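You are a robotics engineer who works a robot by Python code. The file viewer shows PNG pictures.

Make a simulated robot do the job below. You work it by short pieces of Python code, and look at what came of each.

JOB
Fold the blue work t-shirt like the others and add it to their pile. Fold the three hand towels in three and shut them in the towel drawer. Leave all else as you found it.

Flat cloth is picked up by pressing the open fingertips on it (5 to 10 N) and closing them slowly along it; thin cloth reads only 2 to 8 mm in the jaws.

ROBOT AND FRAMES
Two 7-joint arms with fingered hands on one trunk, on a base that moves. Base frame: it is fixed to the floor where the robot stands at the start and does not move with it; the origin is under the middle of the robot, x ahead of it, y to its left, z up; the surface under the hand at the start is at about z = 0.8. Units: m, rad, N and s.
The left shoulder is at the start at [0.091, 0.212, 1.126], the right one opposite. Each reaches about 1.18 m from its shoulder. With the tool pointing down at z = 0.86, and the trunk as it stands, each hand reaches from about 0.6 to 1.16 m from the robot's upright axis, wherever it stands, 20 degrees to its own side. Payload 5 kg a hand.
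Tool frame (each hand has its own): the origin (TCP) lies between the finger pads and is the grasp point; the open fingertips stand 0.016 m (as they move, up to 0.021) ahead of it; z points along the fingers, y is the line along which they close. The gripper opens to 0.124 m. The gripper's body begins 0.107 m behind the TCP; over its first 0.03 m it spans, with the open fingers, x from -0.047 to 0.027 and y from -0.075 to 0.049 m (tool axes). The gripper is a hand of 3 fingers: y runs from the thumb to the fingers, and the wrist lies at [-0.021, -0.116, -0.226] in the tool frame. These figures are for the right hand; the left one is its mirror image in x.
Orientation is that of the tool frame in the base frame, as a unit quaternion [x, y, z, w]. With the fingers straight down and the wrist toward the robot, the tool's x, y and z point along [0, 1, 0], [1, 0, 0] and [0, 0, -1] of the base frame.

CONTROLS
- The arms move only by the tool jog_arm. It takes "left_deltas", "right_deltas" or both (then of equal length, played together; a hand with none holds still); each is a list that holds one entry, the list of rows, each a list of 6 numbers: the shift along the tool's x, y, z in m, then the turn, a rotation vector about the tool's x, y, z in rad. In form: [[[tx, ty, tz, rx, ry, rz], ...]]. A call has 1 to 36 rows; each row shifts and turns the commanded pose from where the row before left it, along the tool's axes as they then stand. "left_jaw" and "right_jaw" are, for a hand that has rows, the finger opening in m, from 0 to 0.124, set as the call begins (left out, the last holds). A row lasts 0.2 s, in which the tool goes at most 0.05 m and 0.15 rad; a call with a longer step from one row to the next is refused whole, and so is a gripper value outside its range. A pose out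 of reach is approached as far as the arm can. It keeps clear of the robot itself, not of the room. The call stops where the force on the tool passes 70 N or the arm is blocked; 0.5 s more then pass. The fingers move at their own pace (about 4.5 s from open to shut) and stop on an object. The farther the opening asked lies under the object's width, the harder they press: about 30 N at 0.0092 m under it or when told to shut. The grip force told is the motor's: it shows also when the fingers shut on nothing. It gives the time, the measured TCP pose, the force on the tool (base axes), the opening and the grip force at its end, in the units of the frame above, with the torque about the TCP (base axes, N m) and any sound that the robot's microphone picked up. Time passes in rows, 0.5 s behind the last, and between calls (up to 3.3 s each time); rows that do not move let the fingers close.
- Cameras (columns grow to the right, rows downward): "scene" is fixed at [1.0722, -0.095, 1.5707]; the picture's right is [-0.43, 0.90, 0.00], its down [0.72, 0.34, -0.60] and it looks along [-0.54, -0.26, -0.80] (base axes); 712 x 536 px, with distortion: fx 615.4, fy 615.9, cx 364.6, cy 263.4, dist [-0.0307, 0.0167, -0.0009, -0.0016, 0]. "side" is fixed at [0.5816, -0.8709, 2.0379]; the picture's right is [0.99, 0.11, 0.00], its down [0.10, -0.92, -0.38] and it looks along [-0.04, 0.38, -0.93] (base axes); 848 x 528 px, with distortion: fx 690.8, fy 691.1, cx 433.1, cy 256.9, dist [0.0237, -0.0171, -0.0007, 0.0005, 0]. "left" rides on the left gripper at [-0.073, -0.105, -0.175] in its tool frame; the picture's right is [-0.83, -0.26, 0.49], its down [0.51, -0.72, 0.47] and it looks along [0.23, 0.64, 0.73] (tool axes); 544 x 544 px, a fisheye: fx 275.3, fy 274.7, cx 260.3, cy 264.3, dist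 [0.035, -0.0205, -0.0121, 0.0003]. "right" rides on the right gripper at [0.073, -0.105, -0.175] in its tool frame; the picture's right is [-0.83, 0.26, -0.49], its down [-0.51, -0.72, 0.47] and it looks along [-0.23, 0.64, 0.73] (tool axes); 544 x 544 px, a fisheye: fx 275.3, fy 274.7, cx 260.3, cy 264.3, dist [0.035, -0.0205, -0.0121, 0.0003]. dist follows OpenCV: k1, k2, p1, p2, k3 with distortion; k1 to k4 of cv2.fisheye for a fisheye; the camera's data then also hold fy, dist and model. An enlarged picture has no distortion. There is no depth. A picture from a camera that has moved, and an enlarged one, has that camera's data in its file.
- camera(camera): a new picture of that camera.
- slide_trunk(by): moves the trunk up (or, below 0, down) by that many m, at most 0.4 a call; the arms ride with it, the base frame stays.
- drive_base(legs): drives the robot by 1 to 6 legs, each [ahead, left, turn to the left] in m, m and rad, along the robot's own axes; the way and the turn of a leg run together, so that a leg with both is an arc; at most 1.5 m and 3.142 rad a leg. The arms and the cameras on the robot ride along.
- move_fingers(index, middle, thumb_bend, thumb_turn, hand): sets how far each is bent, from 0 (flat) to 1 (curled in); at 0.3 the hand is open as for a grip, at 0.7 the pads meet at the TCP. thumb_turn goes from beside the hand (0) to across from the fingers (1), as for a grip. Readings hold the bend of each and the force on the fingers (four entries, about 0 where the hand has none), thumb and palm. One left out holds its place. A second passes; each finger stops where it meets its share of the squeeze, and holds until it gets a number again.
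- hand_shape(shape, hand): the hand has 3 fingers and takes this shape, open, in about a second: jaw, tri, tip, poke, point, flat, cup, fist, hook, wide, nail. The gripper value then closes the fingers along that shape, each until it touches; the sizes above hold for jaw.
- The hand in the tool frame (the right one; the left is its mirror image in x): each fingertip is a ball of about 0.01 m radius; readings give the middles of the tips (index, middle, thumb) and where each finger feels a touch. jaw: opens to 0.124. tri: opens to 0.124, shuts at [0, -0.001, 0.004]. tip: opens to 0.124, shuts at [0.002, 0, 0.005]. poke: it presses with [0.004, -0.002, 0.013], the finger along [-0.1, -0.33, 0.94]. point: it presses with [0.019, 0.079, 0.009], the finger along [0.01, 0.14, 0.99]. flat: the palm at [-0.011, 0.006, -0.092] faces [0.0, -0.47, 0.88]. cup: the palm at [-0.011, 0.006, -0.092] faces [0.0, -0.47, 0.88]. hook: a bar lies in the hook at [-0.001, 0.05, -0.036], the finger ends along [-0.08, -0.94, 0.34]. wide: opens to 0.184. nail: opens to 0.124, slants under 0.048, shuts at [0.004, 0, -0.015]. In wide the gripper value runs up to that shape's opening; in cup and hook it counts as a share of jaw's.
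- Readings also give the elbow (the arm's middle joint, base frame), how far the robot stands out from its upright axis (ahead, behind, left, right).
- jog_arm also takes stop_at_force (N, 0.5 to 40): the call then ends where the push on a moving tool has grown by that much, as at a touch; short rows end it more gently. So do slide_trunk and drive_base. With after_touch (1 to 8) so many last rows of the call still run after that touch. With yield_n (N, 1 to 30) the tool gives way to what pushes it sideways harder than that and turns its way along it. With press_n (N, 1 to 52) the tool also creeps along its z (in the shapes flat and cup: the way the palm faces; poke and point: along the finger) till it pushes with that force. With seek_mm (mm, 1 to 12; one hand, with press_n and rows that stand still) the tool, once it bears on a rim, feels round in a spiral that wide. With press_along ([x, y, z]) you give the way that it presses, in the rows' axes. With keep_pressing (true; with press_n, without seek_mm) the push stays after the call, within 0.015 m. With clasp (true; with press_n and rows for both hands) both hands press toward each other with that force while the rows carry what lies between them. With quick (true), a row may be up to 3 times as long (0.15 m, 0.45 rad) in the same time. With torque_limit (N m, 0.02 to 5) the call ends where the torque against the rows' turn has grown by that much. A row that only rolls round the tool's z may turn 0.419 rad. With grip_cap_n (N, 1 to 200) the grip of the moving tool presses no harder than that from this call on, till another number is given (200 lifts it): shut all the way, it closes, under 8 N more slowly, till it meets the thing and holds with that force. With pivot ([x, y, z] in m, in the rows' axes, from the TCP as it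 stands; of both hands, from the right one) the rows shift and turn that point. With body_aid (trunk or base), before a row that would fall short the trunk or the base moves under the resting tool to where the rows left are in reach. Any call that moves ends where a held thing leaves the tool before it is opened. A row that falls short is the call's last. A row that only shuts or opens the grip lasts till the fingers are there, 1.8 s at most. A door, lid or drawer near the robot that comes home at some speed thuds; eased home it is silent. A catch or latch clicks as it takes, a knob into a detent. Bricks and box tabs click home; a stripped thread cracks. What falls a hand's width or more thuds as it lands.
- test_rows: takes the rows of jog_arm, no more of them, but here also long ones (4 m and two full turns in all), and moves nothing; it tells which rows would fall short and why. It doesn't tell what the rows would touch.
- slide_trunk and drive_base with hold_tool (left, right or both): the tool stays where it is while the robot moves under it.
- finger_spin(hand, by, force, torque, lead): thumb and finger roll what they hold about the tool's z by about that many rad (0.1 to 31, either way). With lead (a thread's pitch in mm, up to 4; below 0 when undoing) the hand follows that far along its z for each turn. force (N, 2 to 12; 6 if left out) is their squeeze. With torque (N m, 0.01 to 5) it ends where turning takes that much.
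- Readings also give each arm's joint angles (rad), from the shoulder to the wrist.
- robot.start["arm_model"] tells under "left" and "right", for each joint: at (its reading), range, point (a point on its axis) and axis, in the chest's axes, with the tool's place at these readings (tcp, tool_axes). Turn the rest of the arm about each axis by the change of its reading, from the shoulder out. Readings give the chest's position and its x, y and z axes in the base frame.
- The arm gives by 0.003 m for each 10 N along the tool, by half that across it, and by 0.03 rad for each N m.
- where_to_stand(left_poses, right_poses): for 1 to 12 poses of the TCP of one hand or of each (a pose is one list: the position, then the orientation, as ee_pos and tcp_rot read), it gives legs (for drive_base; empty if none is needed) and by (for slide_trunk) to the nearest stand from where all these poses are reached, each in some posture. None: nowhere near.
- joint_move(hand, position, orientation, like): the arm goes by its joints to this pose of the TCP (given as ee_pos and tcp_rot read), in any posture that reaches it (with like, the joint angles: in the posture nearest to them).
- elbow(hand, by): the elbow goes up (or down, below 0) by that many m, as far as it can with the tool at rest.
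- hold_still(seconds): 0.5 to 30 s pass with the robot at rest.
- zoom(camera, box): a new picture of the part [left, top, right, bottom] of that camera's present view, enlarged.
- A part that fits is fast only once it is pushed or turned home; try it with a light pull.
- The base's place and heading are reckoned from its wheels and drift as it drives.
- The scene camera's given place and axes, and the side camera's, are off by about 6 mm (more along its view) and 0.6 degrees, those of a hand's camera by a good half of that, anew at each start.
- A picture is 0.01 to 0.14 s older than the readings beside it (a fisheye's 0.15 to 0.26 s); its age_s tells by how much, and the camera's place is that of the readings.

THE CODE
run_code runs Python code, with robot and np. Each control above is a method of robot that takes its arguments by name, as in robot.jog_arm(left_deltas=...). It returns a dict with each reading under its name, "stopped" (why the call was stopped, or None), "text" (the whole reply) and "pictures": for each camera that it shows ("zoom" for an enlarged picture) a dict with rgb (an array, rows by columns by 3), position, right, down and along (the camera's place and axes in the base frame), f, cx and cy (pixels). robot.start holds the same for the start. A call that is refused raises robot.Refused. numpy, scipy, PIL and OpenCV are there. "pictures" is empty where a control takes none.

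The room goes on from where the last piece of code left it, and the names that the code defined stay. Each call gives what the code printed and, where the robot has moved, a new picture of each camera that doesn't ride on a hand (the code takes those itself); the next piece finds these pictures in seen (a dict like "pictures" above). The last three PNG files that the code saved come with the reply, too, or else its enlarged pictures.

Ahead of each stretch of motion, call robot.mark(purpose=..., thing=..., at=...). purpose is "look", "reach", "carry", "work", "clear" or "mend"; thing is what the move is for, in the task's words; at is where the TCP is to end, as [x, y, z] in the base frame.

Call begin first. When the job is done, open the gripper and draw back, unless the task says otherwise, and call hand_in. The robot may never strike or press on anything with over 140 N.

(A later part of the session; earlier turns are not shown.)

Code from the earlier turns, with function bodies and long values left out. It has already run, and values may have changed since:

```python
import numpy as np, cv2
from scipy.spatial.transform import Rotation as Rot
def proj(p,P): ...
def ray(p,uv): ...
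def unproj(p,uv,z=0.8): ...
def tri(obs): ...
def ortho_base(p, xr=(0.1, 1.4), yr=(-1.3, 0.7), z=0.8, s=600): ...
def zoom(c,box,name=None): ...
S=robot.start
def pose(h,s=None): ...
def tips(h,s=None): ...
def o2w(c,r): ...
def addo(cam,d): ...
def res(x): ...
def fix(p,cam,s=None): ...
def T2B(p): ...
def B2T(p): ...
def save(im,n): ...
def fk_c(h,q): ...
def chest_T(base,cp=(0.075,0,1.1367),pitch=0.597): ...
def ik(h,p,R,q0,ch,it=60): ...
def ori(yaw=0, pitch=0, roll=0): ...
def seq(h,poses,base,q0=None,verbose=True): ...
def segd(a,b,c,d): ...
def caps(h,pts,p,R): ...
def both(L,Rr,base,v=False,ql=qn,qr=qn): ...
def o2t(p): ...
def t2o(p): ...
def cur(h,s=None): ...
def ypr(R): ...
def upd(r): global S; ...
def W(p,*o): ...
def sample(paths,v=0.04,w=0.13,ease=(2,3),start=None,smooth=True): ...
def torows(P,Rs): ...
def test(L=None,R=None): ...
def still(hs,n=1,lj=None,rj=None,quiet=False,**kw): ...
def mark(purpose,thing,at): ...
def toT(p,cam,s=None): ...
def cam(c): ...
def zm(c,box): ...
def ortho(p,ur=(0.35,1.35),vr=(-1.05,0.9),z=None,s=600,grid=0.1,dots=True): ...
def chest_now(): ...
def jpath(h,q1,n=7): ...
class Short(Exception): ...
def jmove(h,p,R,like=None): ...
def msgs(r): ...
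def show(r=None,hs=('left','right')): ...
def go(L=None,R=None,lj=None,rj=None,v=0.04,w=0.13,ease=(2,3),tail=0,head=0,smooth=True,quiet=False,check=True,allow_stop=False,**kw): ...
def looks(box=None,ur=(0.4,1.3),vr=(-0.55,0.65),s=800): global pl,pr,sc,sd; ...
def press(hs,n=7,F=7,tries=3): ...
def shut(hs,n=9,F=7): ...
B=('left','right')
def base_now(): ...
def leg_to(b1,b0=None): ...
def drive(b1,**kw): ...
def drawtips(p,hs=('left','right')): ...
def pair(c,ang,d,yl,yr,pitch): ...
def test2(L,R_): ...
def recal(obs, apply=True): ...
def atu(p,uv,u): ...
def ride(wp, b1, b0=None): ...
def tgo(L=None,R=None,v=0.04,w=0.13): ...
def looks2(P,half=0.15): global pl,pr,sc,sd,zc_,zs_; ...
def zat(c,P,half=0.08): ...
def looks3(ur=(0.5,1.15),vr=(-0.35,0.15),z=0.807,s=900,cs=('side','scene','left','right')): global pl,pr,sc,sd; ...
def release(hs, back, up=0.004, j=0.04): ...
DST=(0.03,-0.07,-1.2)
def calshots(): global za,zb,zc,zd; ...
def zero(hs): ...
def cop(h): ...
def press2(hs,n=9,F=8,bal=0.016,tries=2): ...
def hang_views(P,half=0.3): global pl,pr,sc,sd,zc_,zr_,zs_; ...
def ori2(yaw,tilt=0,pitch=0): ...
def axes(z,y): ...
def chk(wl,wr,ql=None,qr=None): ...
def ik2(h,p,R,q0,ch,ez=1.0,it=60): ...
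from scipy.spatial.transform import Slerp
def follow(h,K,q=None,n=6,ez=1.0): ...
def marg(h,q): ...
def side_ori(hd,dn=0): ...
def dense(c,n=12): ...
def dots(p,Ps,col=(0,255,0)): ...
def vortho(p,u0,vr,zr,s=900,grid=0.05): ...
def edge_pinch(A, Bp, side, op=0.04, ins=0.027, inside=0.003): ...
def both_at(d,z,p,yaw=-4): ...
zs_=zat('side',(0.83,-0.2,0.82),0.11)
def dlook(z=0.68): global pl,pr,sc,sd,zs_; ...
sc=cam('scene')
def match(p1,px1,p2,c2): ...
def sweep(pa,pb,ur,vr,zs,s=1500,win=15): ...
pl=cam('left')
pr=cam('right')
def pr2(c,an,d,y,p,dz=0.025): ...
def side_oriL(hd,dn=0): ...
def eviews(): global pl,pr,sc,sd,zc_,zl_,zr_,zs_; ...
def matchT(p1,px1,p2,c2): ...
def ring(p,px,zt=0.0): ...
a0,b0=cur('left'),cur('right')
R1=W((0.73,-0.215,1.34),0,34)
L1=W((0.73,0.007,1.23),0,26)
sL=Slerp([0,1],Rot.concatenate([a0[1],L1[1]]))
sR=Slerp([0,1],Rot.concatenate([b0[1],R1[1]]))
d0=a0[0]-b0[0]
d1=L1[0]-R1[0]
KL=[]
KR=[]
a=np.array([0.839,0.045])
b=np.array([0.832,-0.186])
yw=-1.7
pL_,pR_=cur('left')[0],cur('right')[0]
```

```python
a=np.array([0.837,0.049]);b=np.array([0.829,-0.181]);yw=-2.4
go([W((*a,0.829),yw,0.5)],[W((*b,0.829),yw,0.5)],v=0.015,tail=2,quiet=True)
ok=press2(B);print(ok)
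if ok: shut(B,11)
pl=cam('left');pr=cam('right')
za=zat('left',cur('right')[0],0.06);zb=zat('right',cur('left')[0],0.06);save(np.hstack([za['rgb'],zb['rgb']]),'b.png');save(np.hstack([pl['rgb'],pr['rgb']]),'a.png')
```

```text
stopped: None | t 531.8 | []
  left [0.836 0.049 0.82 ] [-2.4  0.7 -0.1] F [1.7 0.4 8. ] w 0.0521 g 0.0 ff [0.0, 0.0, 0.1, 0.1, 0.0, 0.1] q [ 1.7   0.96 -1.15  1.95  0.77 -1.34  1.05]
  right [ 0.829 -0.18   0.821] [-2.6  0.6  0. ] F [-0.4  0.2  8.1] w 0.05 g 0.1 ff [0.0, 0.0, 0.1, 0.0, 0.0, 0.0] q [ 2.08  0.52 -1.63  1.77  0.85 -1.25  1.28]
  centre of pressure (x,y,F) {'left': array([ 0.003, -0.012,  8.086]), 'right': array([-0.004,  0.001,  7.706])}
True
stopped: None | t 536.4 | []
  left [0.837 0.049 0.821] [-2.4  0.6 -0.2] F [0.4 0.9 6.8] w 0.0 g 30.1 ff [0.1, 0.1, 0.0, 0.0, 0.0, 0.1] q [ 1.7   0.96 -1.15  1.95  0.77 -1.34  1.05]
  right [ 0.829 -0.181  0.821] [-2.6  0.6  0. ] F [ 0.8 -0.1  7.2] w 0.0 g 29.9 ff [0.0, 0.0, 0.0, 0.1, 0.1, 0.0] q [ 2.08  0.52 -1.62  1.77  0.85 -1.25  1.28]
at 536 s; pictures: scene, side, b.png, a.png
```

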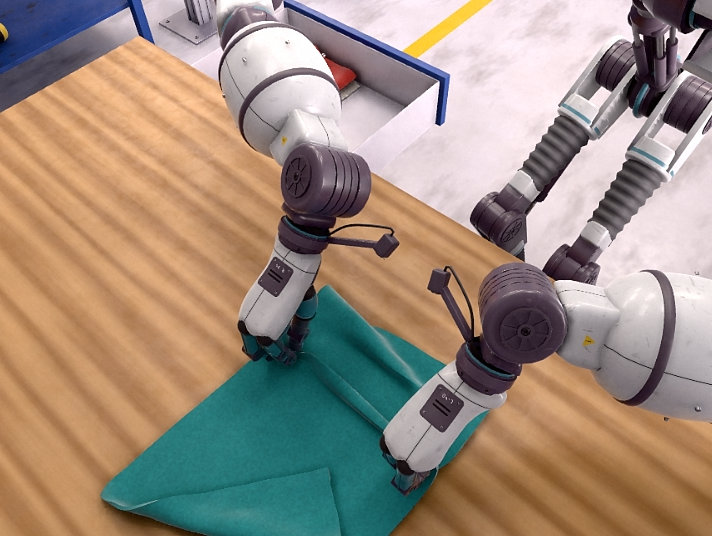

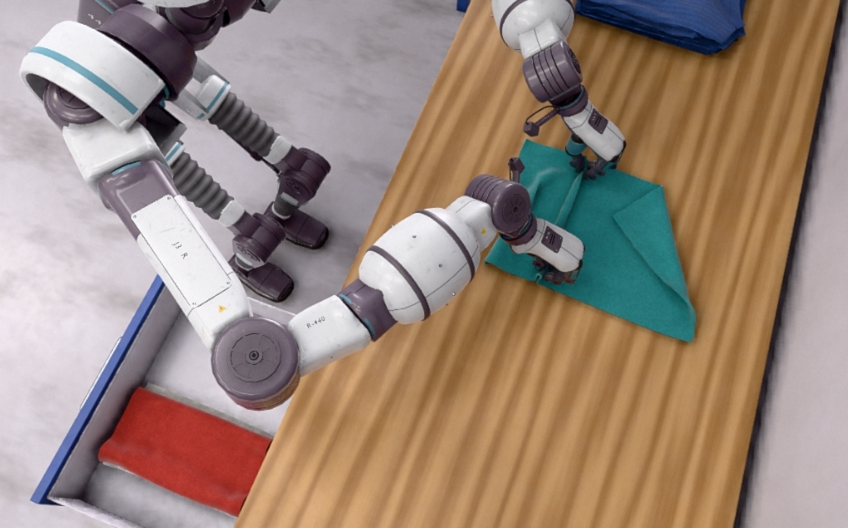

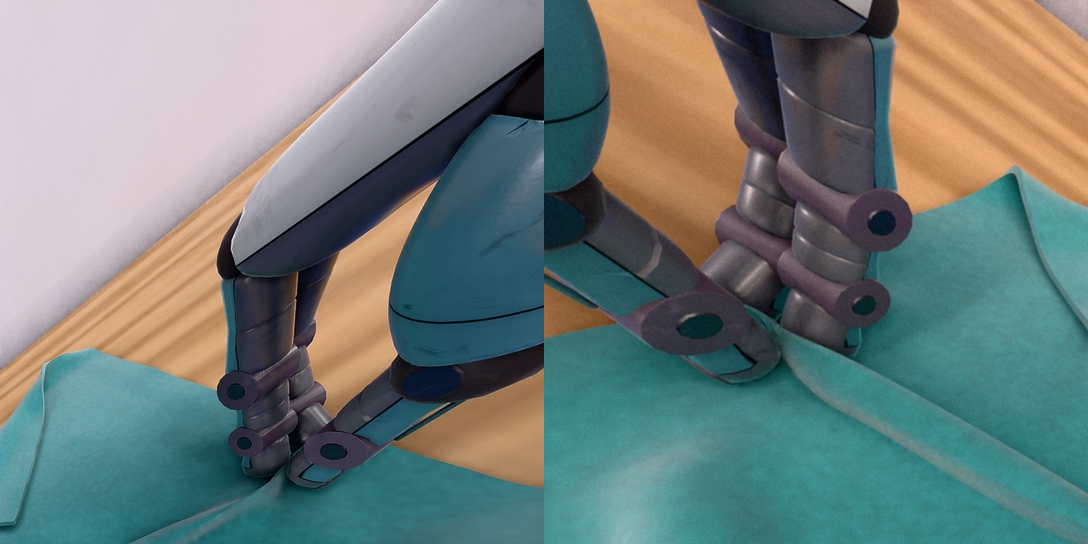

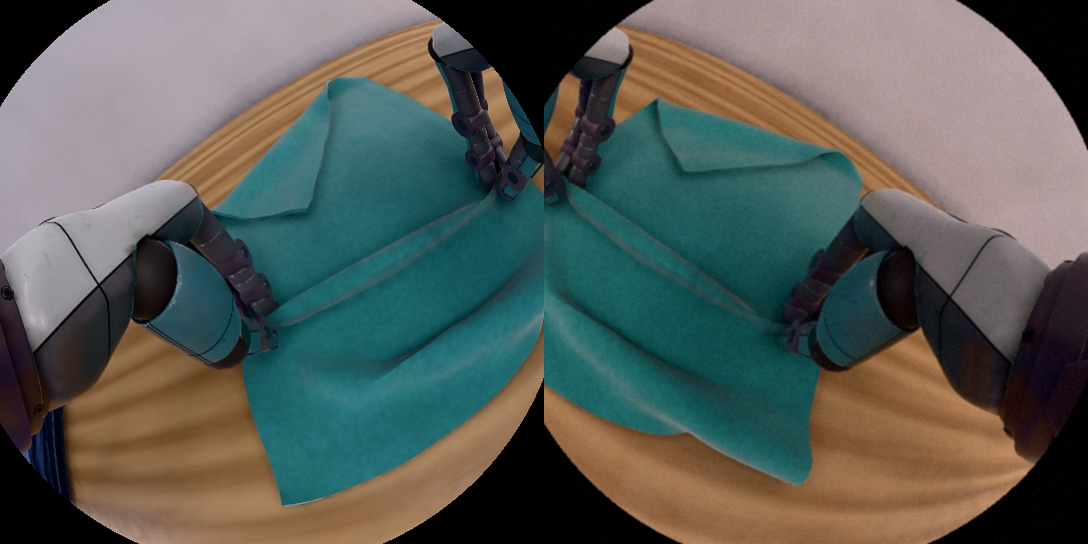

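```python
def pv(u,z,p,yaw=0,vc=-0.07,d=0.23):
    e=np.array([-np.sin(np.radians(yaw)),np.cos(np.radians(yaw)),0])*d/2;c=np.array([u,vc,z]);return W(c+e,yaw,p),W(c-e,yaw,p)
K=[pv(0.85,0.865,1,-2.2,-0.067),pv(0.885,0.95,5,-1.5,-0.069),pv(0.85,1.06,10,-0.5),pv(0.79,1.15,14,0)]
mark('work','green hand towel',K[-1][0][0])
go([k[0] for k in K],[k[1] for k in K],v=0.026)
hang_views((0.79,-0.07,1.0),0.3)
save(np.hstack([vortho(p,0.79,(-0.28,0.14),(0.80,1.2)) for p in (pl,pr,sc)]),'c.png')
```

```text
rows 17
stopped: None | t 540.3 | []
  left [0.79  0.045 1.145] [ 0.1 13.7  0.2] F [ 0.6 -0.2 -0.5] w 0.0 g 29.6 ff [0.0, 0.0, 0.1, 0.1, 0.0, 0.0] q [ 2.08  0.95 -0.96  2.1   0.95 -1.72  1.05]
  right [ 0.791 -0.184  1.145] [-0.2 13.7 -0. ] F [0.3 0.5 0.1] w 0.0 g 30.2 ff [0.0, 0.0, 0.0, 0.0, 0.0, 0.0] q [ 2.43  0.59 -1.42  1.92  1.06 -1.44  1.2 ]
at 542 s; pictures: scene, side, a.png, b.png, c.png
```

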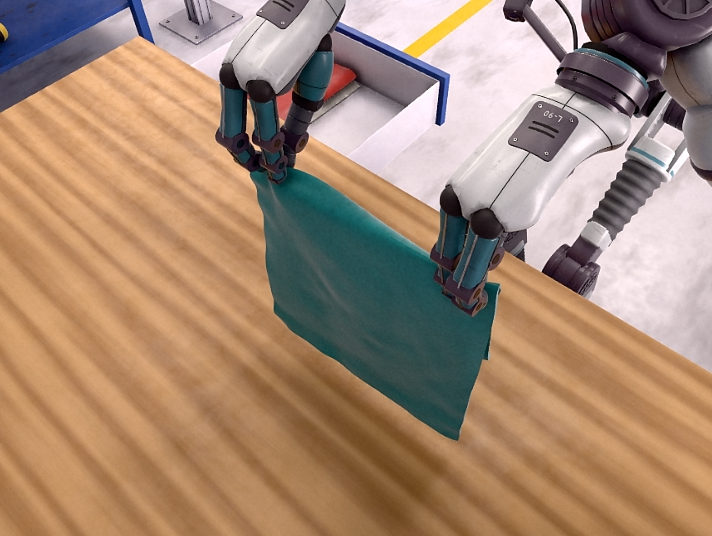

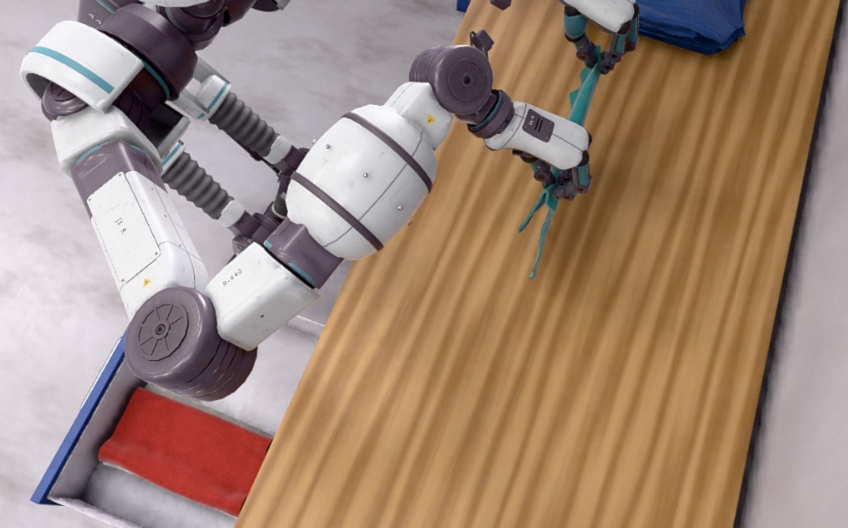

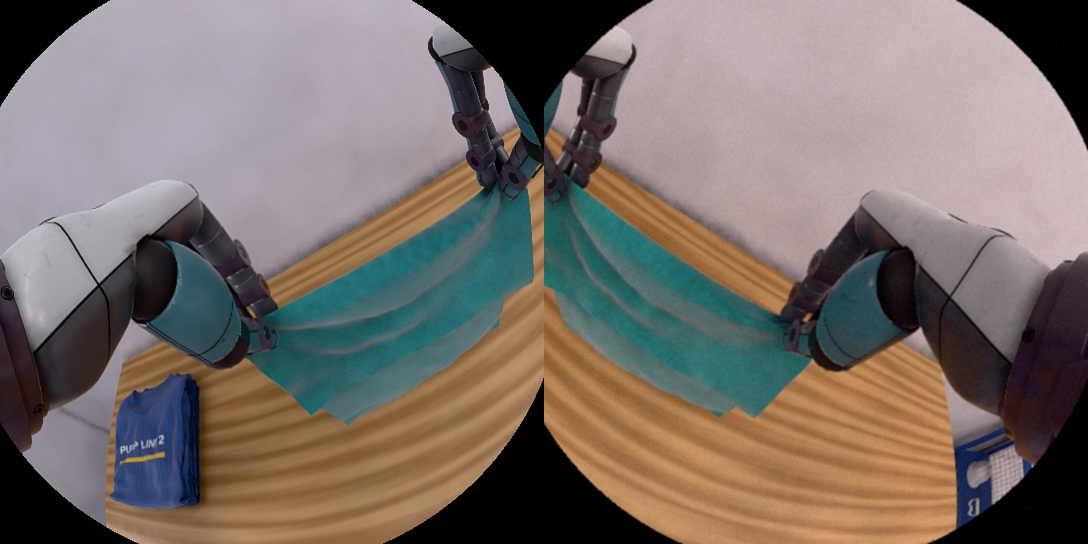

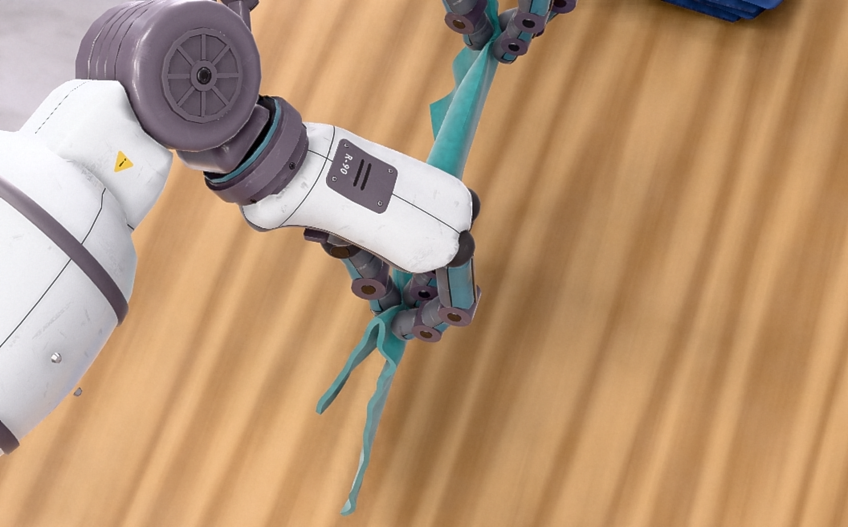

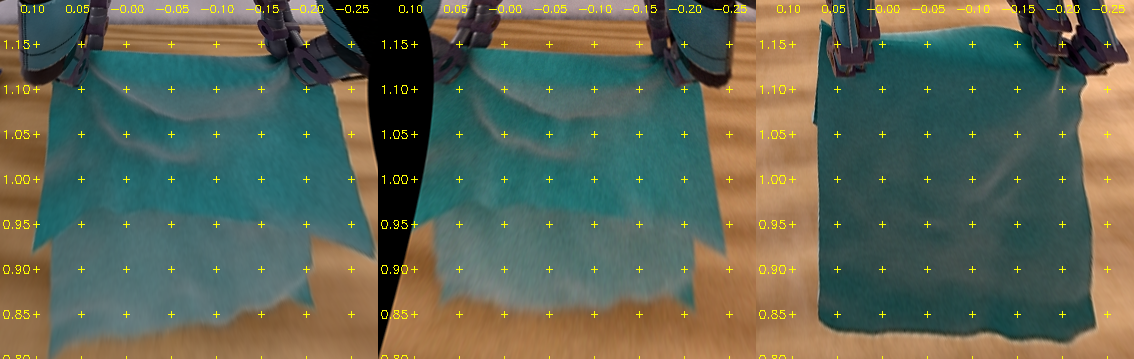

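```python
print('base R',tri([(zs_,(348,513)),(sc,(275,312))]),tri([(pr,(178,416)),(pl,(499,323))]))
print('base L',tri([(sc,(458,439)),(pl,(347,423))]))
print('flap R',tri([(zs_,(318,412)),(pr,(212,417))]),tri([(pl,(533,281)),(pr,(212,417))]))
print('flap L',tri([(sc,(487,358)),(pl,(312,414))]))
```

```text
base R (array([ 0.797 , -0.2274,  0.8512]), [0.0002293063638197745, 0.00022930636381971579]) (array([ 0.8005, -0.2201,  0.8365]), [0.000253150748654403, 0.00025315074865422715])
base L (array([0.7818, 0.0731, 0.8451]), [0.0031504947432302215, 0.0031504947432302306])
flap R (array([ 0.7543, -0.2184,  1.0056]), [0.004689962687515053, 0.004689962687515128]) (array([ 0.7575, -0.217 ,  1.0039]), [0.0017919206899340416, 0.0017919206899342788])
flap L (array([0.7572, 0.0683, 1.0104]), [0.0023964486039858434, 0.0023964486039858525])
at 542 s; pictures: none, as the robot has not moved
```

```python
K=[pv(0.803,1.115,13),pv(0.858,1.06,12),pv(0.94,0.985,11),pv(0.998,0.938,12)]
mark('work','green hand towel',K[-1][0][0])
go([k[0] for k in K],[k[1] for k in K],v=0.024)
looks3((0.72,1.07),(-0.28,0.14),z=0.808)
```

```text
rows 15
stopped: None | t 545.5 | []
  left [0.999 0.044 0.94 ] [-0.  11.9 -0. ] F [ 0.6 -0.2  0. ] w 0.0 g 29.9 ff [0.1, 0.2, 0.0, 0.0, 0.1, 0.0] q [ 1.86  0.79 -1.1   1.61  0.7  -1.26  0.91]
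  right [ 0.999 -0.185  0.938] [ 0.4 12.  -0.1] F [0.2 0.6 0.2] w 0.0 g 29.9 ff [0.0, 0.0, 0.1, 0.0, 0.0, 0.0] q [ 2.17  0.37 -1.55  1.37  0.86 -1.06  1.02]
at 546 s; pictures: scene, side, a.png, b.png
```

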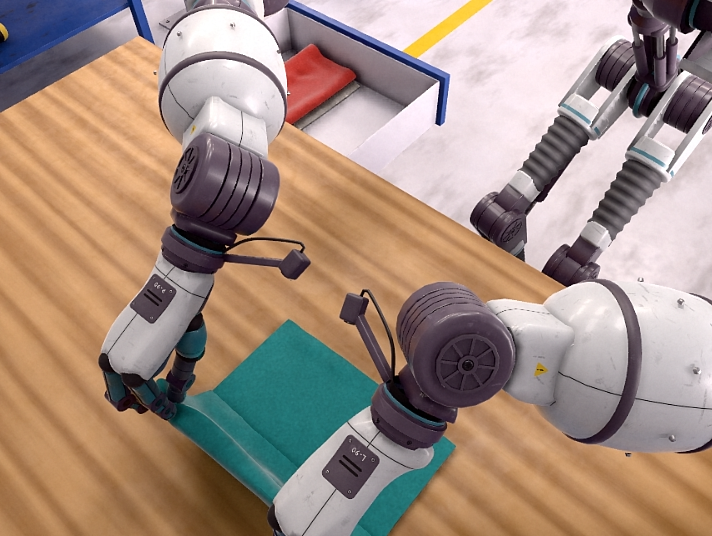

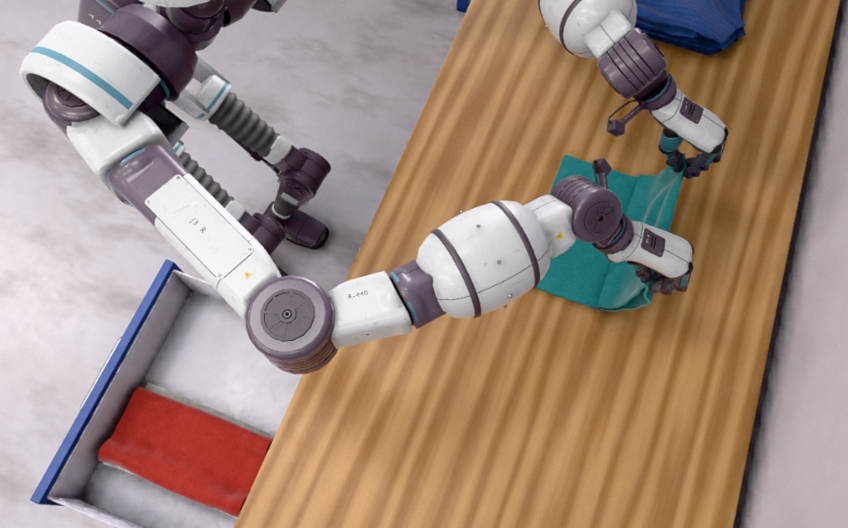

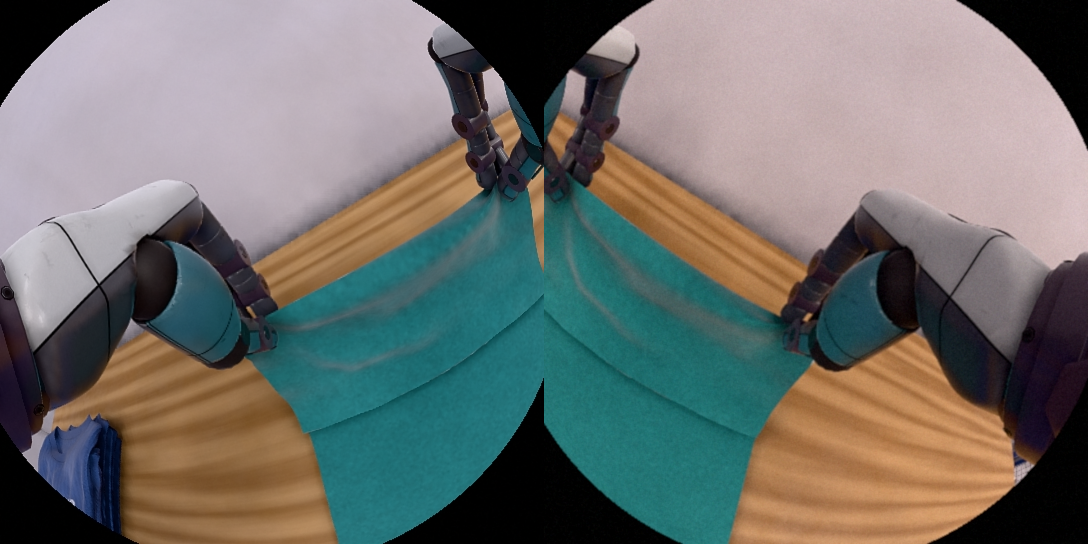

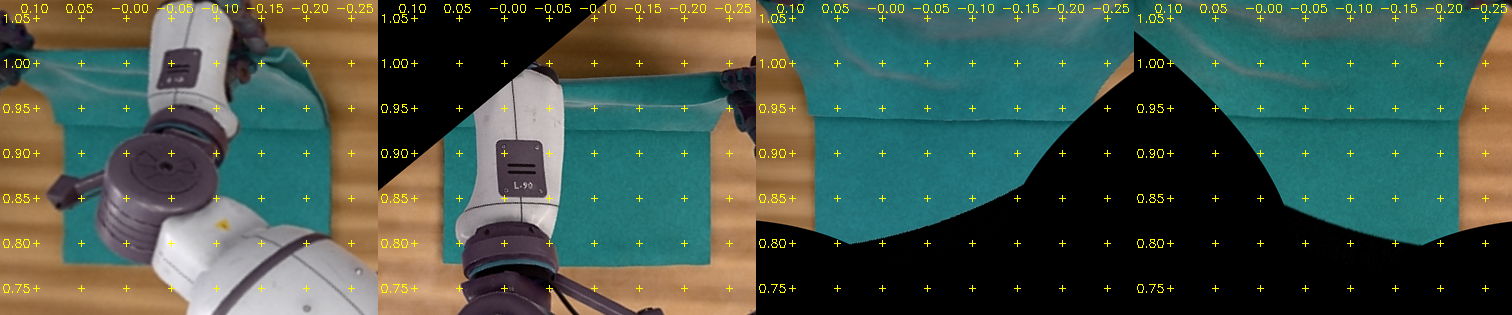

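```python
K=[pv(0.799+d,z,p) for d,z,p in [(0.168,0.925,15),(0.12,0.914,18),(0.055,0.892,20),(0.0,0.840,20)]]
chk(*K[-1])
mark('work','green hand towel',K[-1][0][0])
go([k[0] for k in K],[k[1] for k in K],v=0.022)
looks3((0.70,1.02),(-0.28,0.14),z=0.814,cs=('side','scene'))
zs_=zat('side',(0.85,-0.17,0.82),0.11);zc_=zat('scene',(0.85,0.02,0.82),0.11);save(np.hstack([zs_['rgb'],cv2.resize(zc_['rgb'],(700,zs_['rgb'].shape[0]))]),'c.png')
```

```text
L [ 1.54  1.04 -1.12  2.21  0.32 -1.34  1.3 ] 0.000 R [ 1.74  0.61 -1.33  2.03  0.32 -1.35  1.25] 0.000 clear 0.034 elbows [0.43 0.47 0.98] [ 0.42 -0.6   0.96]
rows 13
stopped: None | t 549.1 | []
  left [0.799 0.045 0.839] [ 0.4 20.2 -0.4] F [ 0.8 -0.4  0.2] w 0.0 g 29.6 ff [0.0, 0.0, 0.0, 0.0, 0.0, 0.0] q [ 1.57  1.05 -1.16  2.21  0.31 -1.33  1.33]
  right [ 0.799 -0.185  0.84 ] [-0.2 20.2  0. ] F [0.2 0.7 0.3] w 0.0 g 30.1 ff [0.1, 0.0, 0.0, 0.0, 0.0, 0.0] q [ 2.01  0.62 -1.65  2.03  0.38 -1.26  1.48]
at 549 s; pictures: scene, side, a.png, b.png, c.png
```

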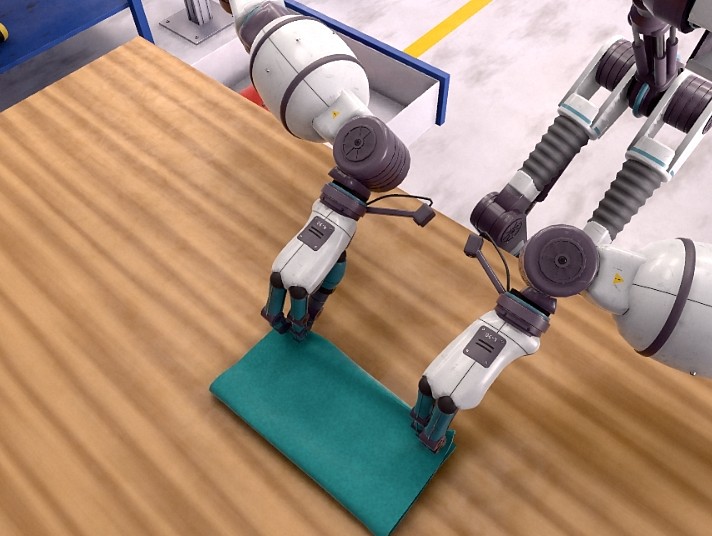

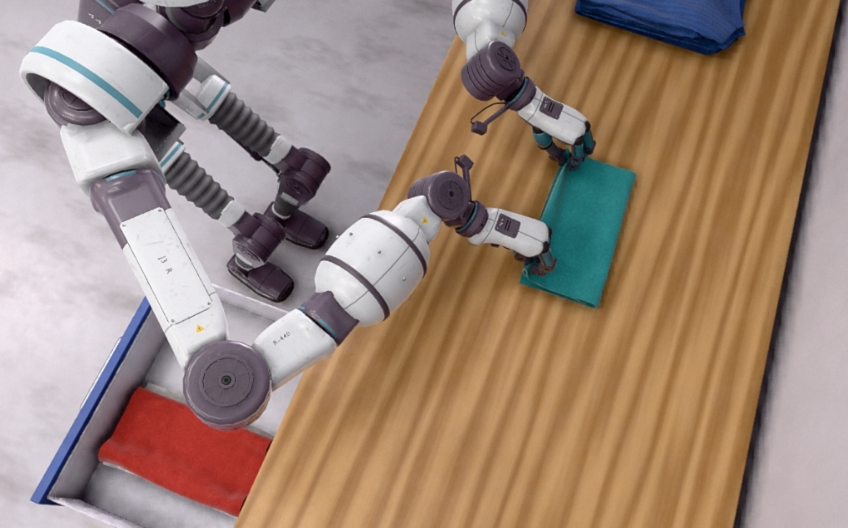

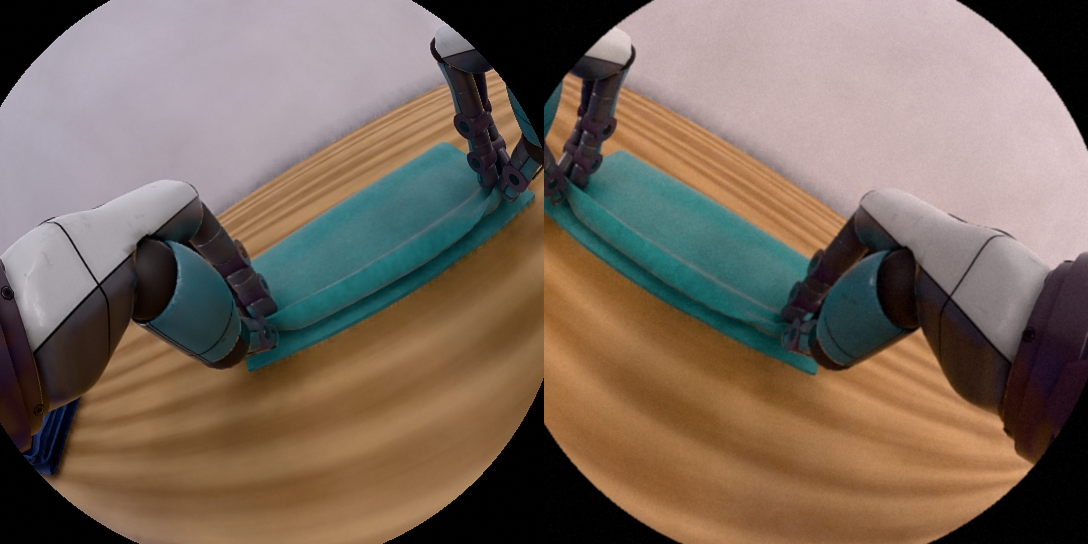

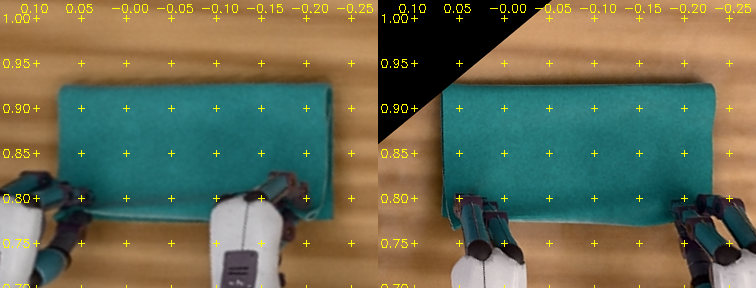

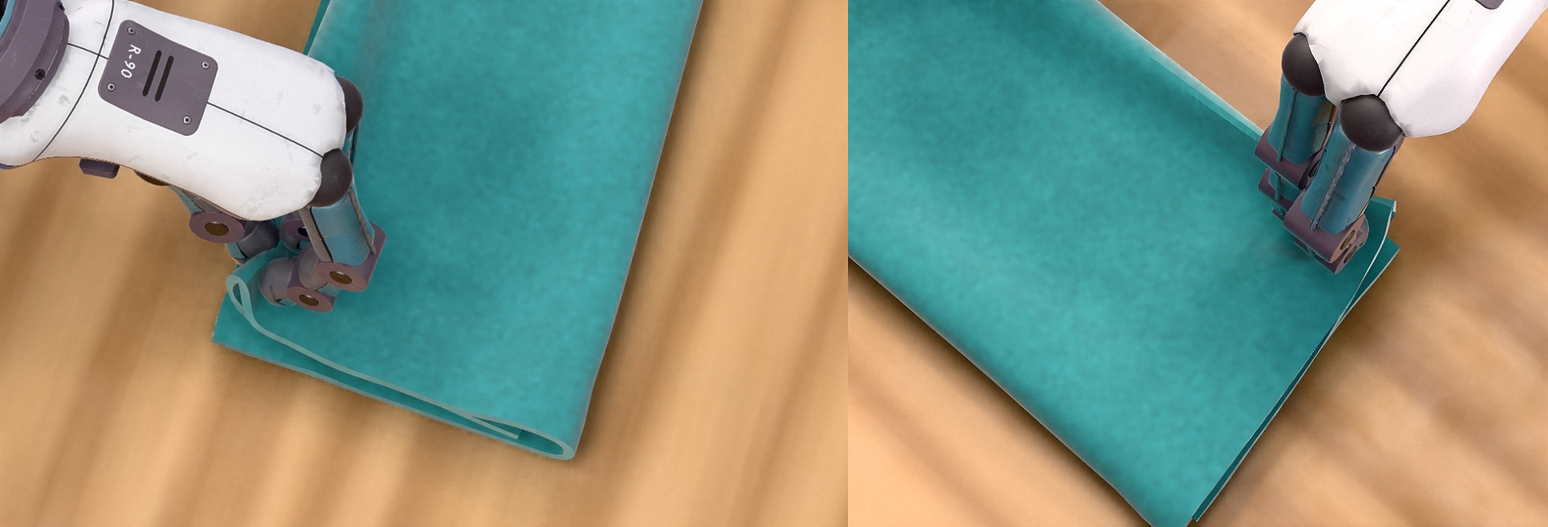

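```python
mark('clear','green hand towel',cur('left')[0]+[-0.017,0,0.012])
release(B,(-0.017,0.0,0),0.012,0.046)
F2L=np.array([0.934,0.078]);F2R=np.array([0.934,-0.222])
a,b,yw=edge_pinch(F2L,F2R,1,op=0.046,ins=0.039,inside=-0.011);print(a,b,yw)
pL_,pR_=cur('left')[0],cur('right')[0]
mark('reach','green hand towel',(*a,0.824))
go([W(pL_+[0.003,0,0.028],0,14),W((a[0]-0.05,a[1],0.886),yw,3),W((*a,0.856),yw,-5.5)],[W(pR_+[0.003,0,0.028],0,14),W((b[0]-0.05,b[1],0.886),yw,3),W((*b,0.856),yw,-5.5)],v=0.024)
looks3((0.70,1.02),(-0.28,0.14),z=0.816)
```

```text
[0.9115 0.039 ] [ 0.9115 -0.183 ] -0.0
rows 10
stopped: None | t 554.3 | []
  left [0.912 0.038 0.856] [ 0.  -5.3  0.1] F [ 0.3  0.4 -0.1] w 0.0459 g 0.0 ff [0.0, 0.0, 0.0, 0.0, 0.1, 0.1] q [ 1.8   0.82 -1.12  1.67  0.9  -1.43  0.92]
  right [ 0.912 -0.183  0.856] [ 0.1 -5.6 -0.3] F [0.1 0.7 0.4] w 0.044 g 0.1 ff [0.1, 0.0, 0.1, 0.0, 0.1, 0.0] q [ 2.12  0.4  -1.56  1.44  1.08 -1.22  0.97]
at 554 s; pictures: scene, side, a.png, b.png
```

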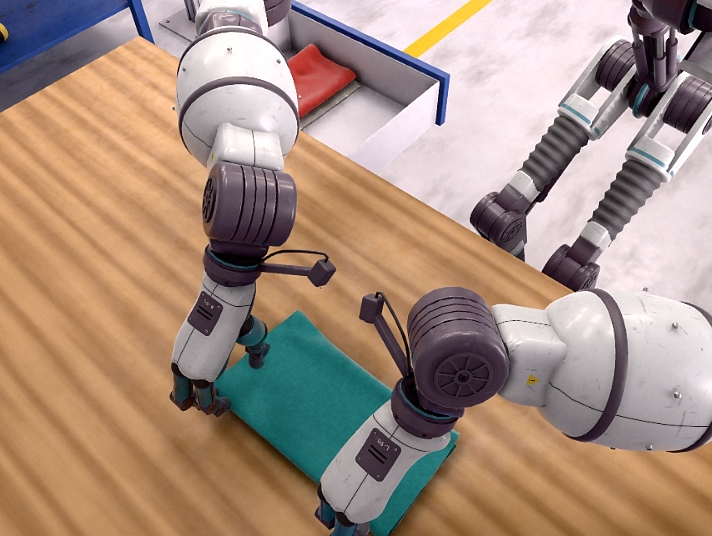

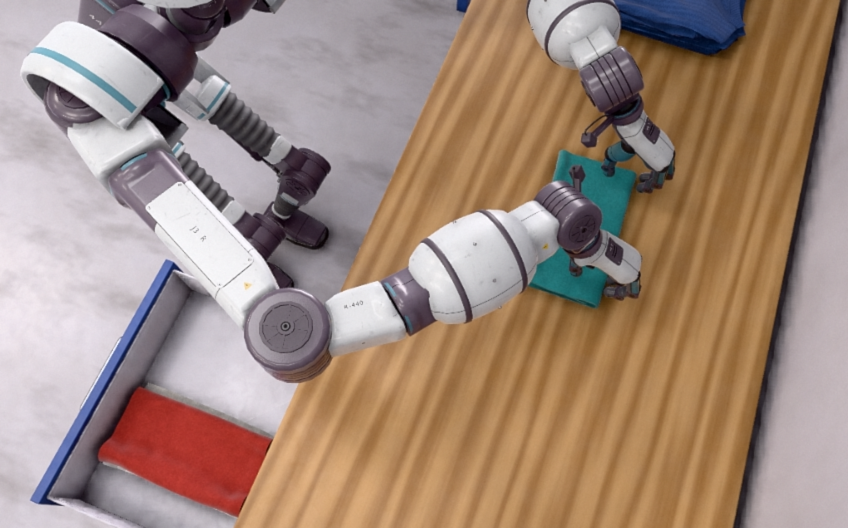

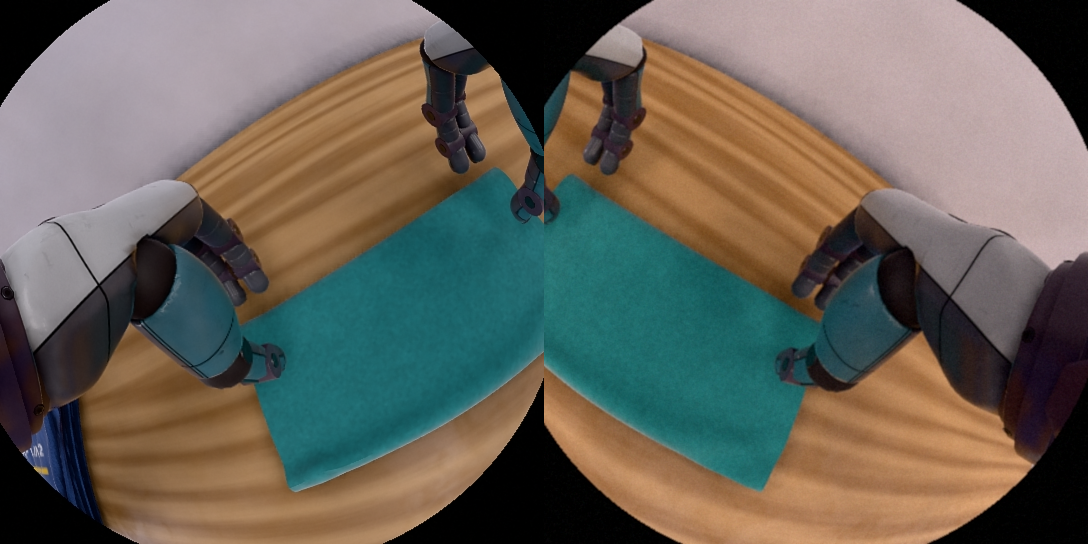

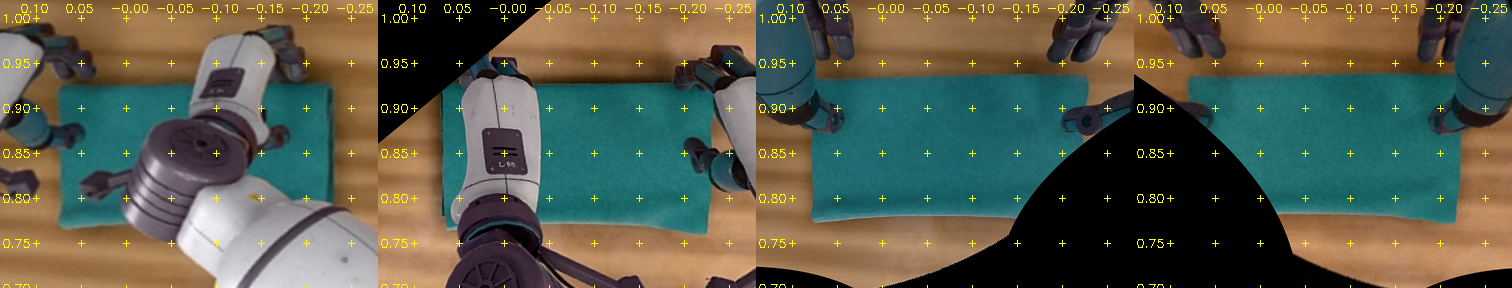

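```python
go([W((*a,0.831),yw,-5.5)],[W((*b,0.831),yw,-5.5)],v=0.015,tail=2,quiet=True)
ok=press2(B);print(ok)
if ok:
    shut(B,10)
    mark('carry','green hand towel',(0.72,-0.003,1.02))
    K=[pv(0.904,0.872,-4,0,-0.072,0.221),pv(0.84,0.97,0,0,-0.09,0.221),pv(0.72,1.02,0,0,-0.113,0.221)]
    go([k[0] for k in K],[k[1] for k in K],v=0.028)
looks2((0.72,-0.11,0.95),0.2)
```

```text
stopped: None | t 558.1 | []
  left [0.911 0.039 0.822] [ 0.  -5.5 -0.1] F [2.6 1.3 8.5] w 0.0456 g 0.0 ff [4.8, 0.1, 0.1, 0.1, 0.1, 0.1] q [ 1.75  0.82 -1.13  1.66  0.87 -1.39  0.92]
  right [ 0.909 -0.183  0.821] [ 0.1 -5.2  0.2] F [ 0.2 -0.   5.8] w 0.0481 g 7.1 ff [0.6, 0.0, 0.0, 0.1, 0.0, 0.0] q [ 2.07  0.4  -1.57  1.44  1.03 -1.19  0.99]
  centre of pressure (x,y,F) {'left': array([-0.006,  0.006,  8.766]), 'right': array([ 0.005, -0.028,  4.54 ])}
  centre of pressure (x,y,F) {'left': array([-0.008,  0.007,  8.093]), 'right': array([0.011, 0.009, 8.871])}
True
stopped: None | t 564.1 | []
  left [0.909 0.038 0.822] [ 0. -6.  0.] F [-0.1  0.1  7.1] w 0.0 g 30.4 ff [0.0, 0.1, 0.0, 0.0, 0.0, 0.0] q [ 1.76  0.81 -1.12  1.66  0.87 -1.4   0.92]
  right [ 0.909 -0.183  0.82 ] [-0.2 -7.   0.1] F [0.4 0.1 7.3] w 0.0159 g 30.2 ff [0.0, 0.0, 0.0, 0.0, 0.1, 0.1] q [ 2.07  0.39 -1.56  1.41  1.06 -1.21  0.96]
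rows 14
stopped: None | t 567.4 | []
  left [ 0.72  -0.001  1.014] [0.  0.4 0.1] F [ 0.5 -0.8 -0.3] w 0.0 g 30.2 ff [0.0, 0.0, 0.0, 0.1, 0.0, 0.0] q [ 1.92  0.9  -1.    2.22  1.01 -1.8   1.23]
  right [ 0.721 -0.224  1.016] [ 0.  -0.   0.2] F [0.6 1.4 0.2] w 0.0132 g 29.6 ff [0.0, 0.0, 0.1, 0.0, 0.0, 0.0] q [ 2.27  0.71 -1.44  2.06  1.14 -1.47  1.21]
at 569 s; pictures: scene, side, a.png, b.png, c.png
```

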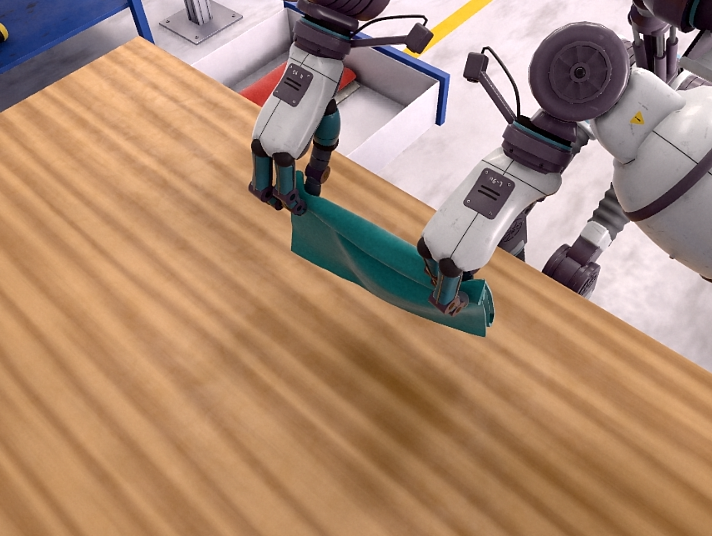

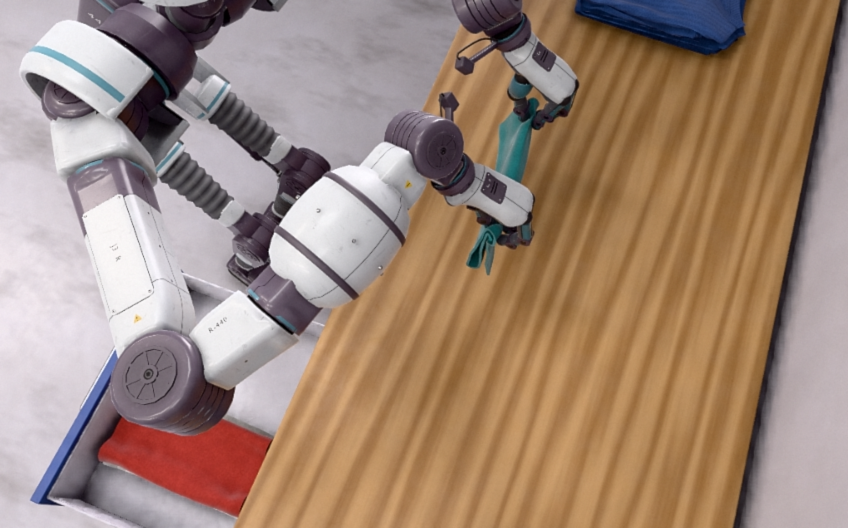

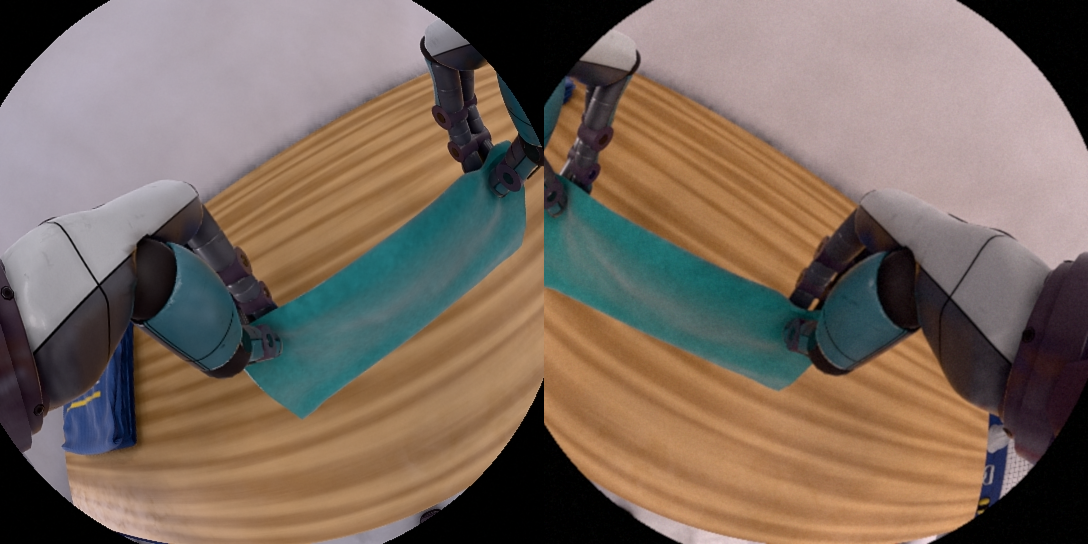

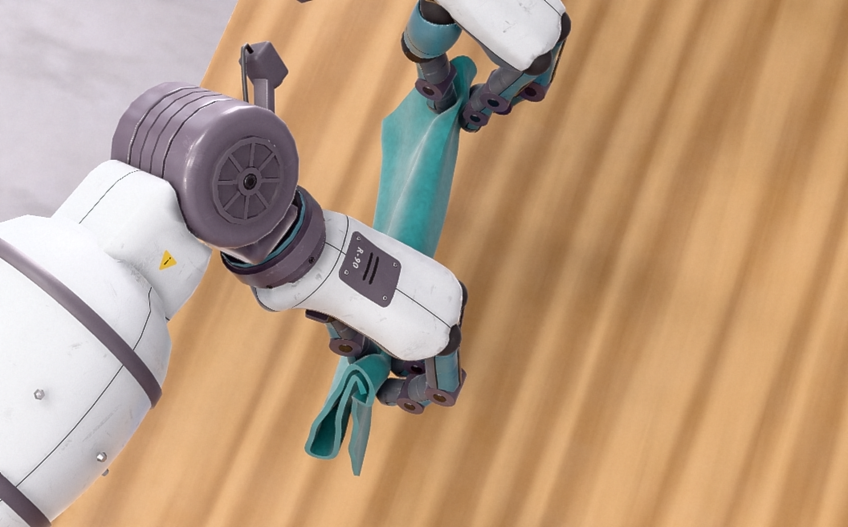

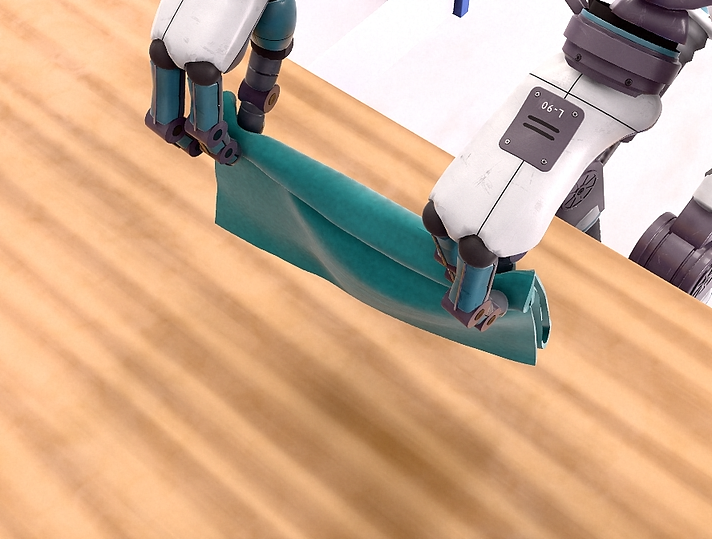

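```python
print('fold1 R',tri([(zs_,(322,458)),(pr,(236,390))]));print('outer R',tri([(zs_,(357,475)),(zc_,(216,224))]))
print('fold1 L',tri([(pl,(303,417)),(zc_,(546,346))]),'outer L', unproj(zc_,(534,364),0.895))
mark('carry','green hand towel',(0.44,-0.63,1.016))
drive(DST)
pl=cam('left');pr=cam('right');sd=cam('side');sc=cam('scene')
save(np.hstack([ortho(p,(0.05,0.55),(-0.92,-0.38),z=0.682,s=750,grid=0.05) for p in (sd,pl,pr)]),'c.png')
```

```text
fold1 R (array([ 0.6937, -0.2669,  0.9044]), [0.0005160339981371095, 0.0005160339981371534])
outer R (array([ 0.7221, -0.263 ,  0.8846]), [0.00026261372019430857, 0.0002626137201942221])
fold1 L (array([0.655 , 0.0279, 0.903 ]), [0.002262701032679581, 0.0022627010326795563]) outer L [[0.6711 0.0262 0.895 ]]
stopped: None | t 571.8 | []
  left [ 0.447 -0.629  1.014] [-60.4   0.4   0.1] F [-0.1 -0.5 -0.5] w 0.0 g 30.5 ff [0.0, 0.1, 0.1, 0.0, 0.0, 0.0] q [ 1.92  0.9  -1.01  2.22  1.01 -1.8   1.23]
  right [ 0.253 -0.74   1.016] [-60.3   0.    0.2] F [1.2 0.2 0.3] w 0.0116 g 29.9 ff [0.1, 0.1, 0.0, 0.0, 0.0, 0.0] q [ 2.27  0.71 -1.44  2.06  1.14 -1.47  1.21]
base [ 0.0336 -0.0677 -1.2062]
at 573 s; pictures: scene, side, c.png
```

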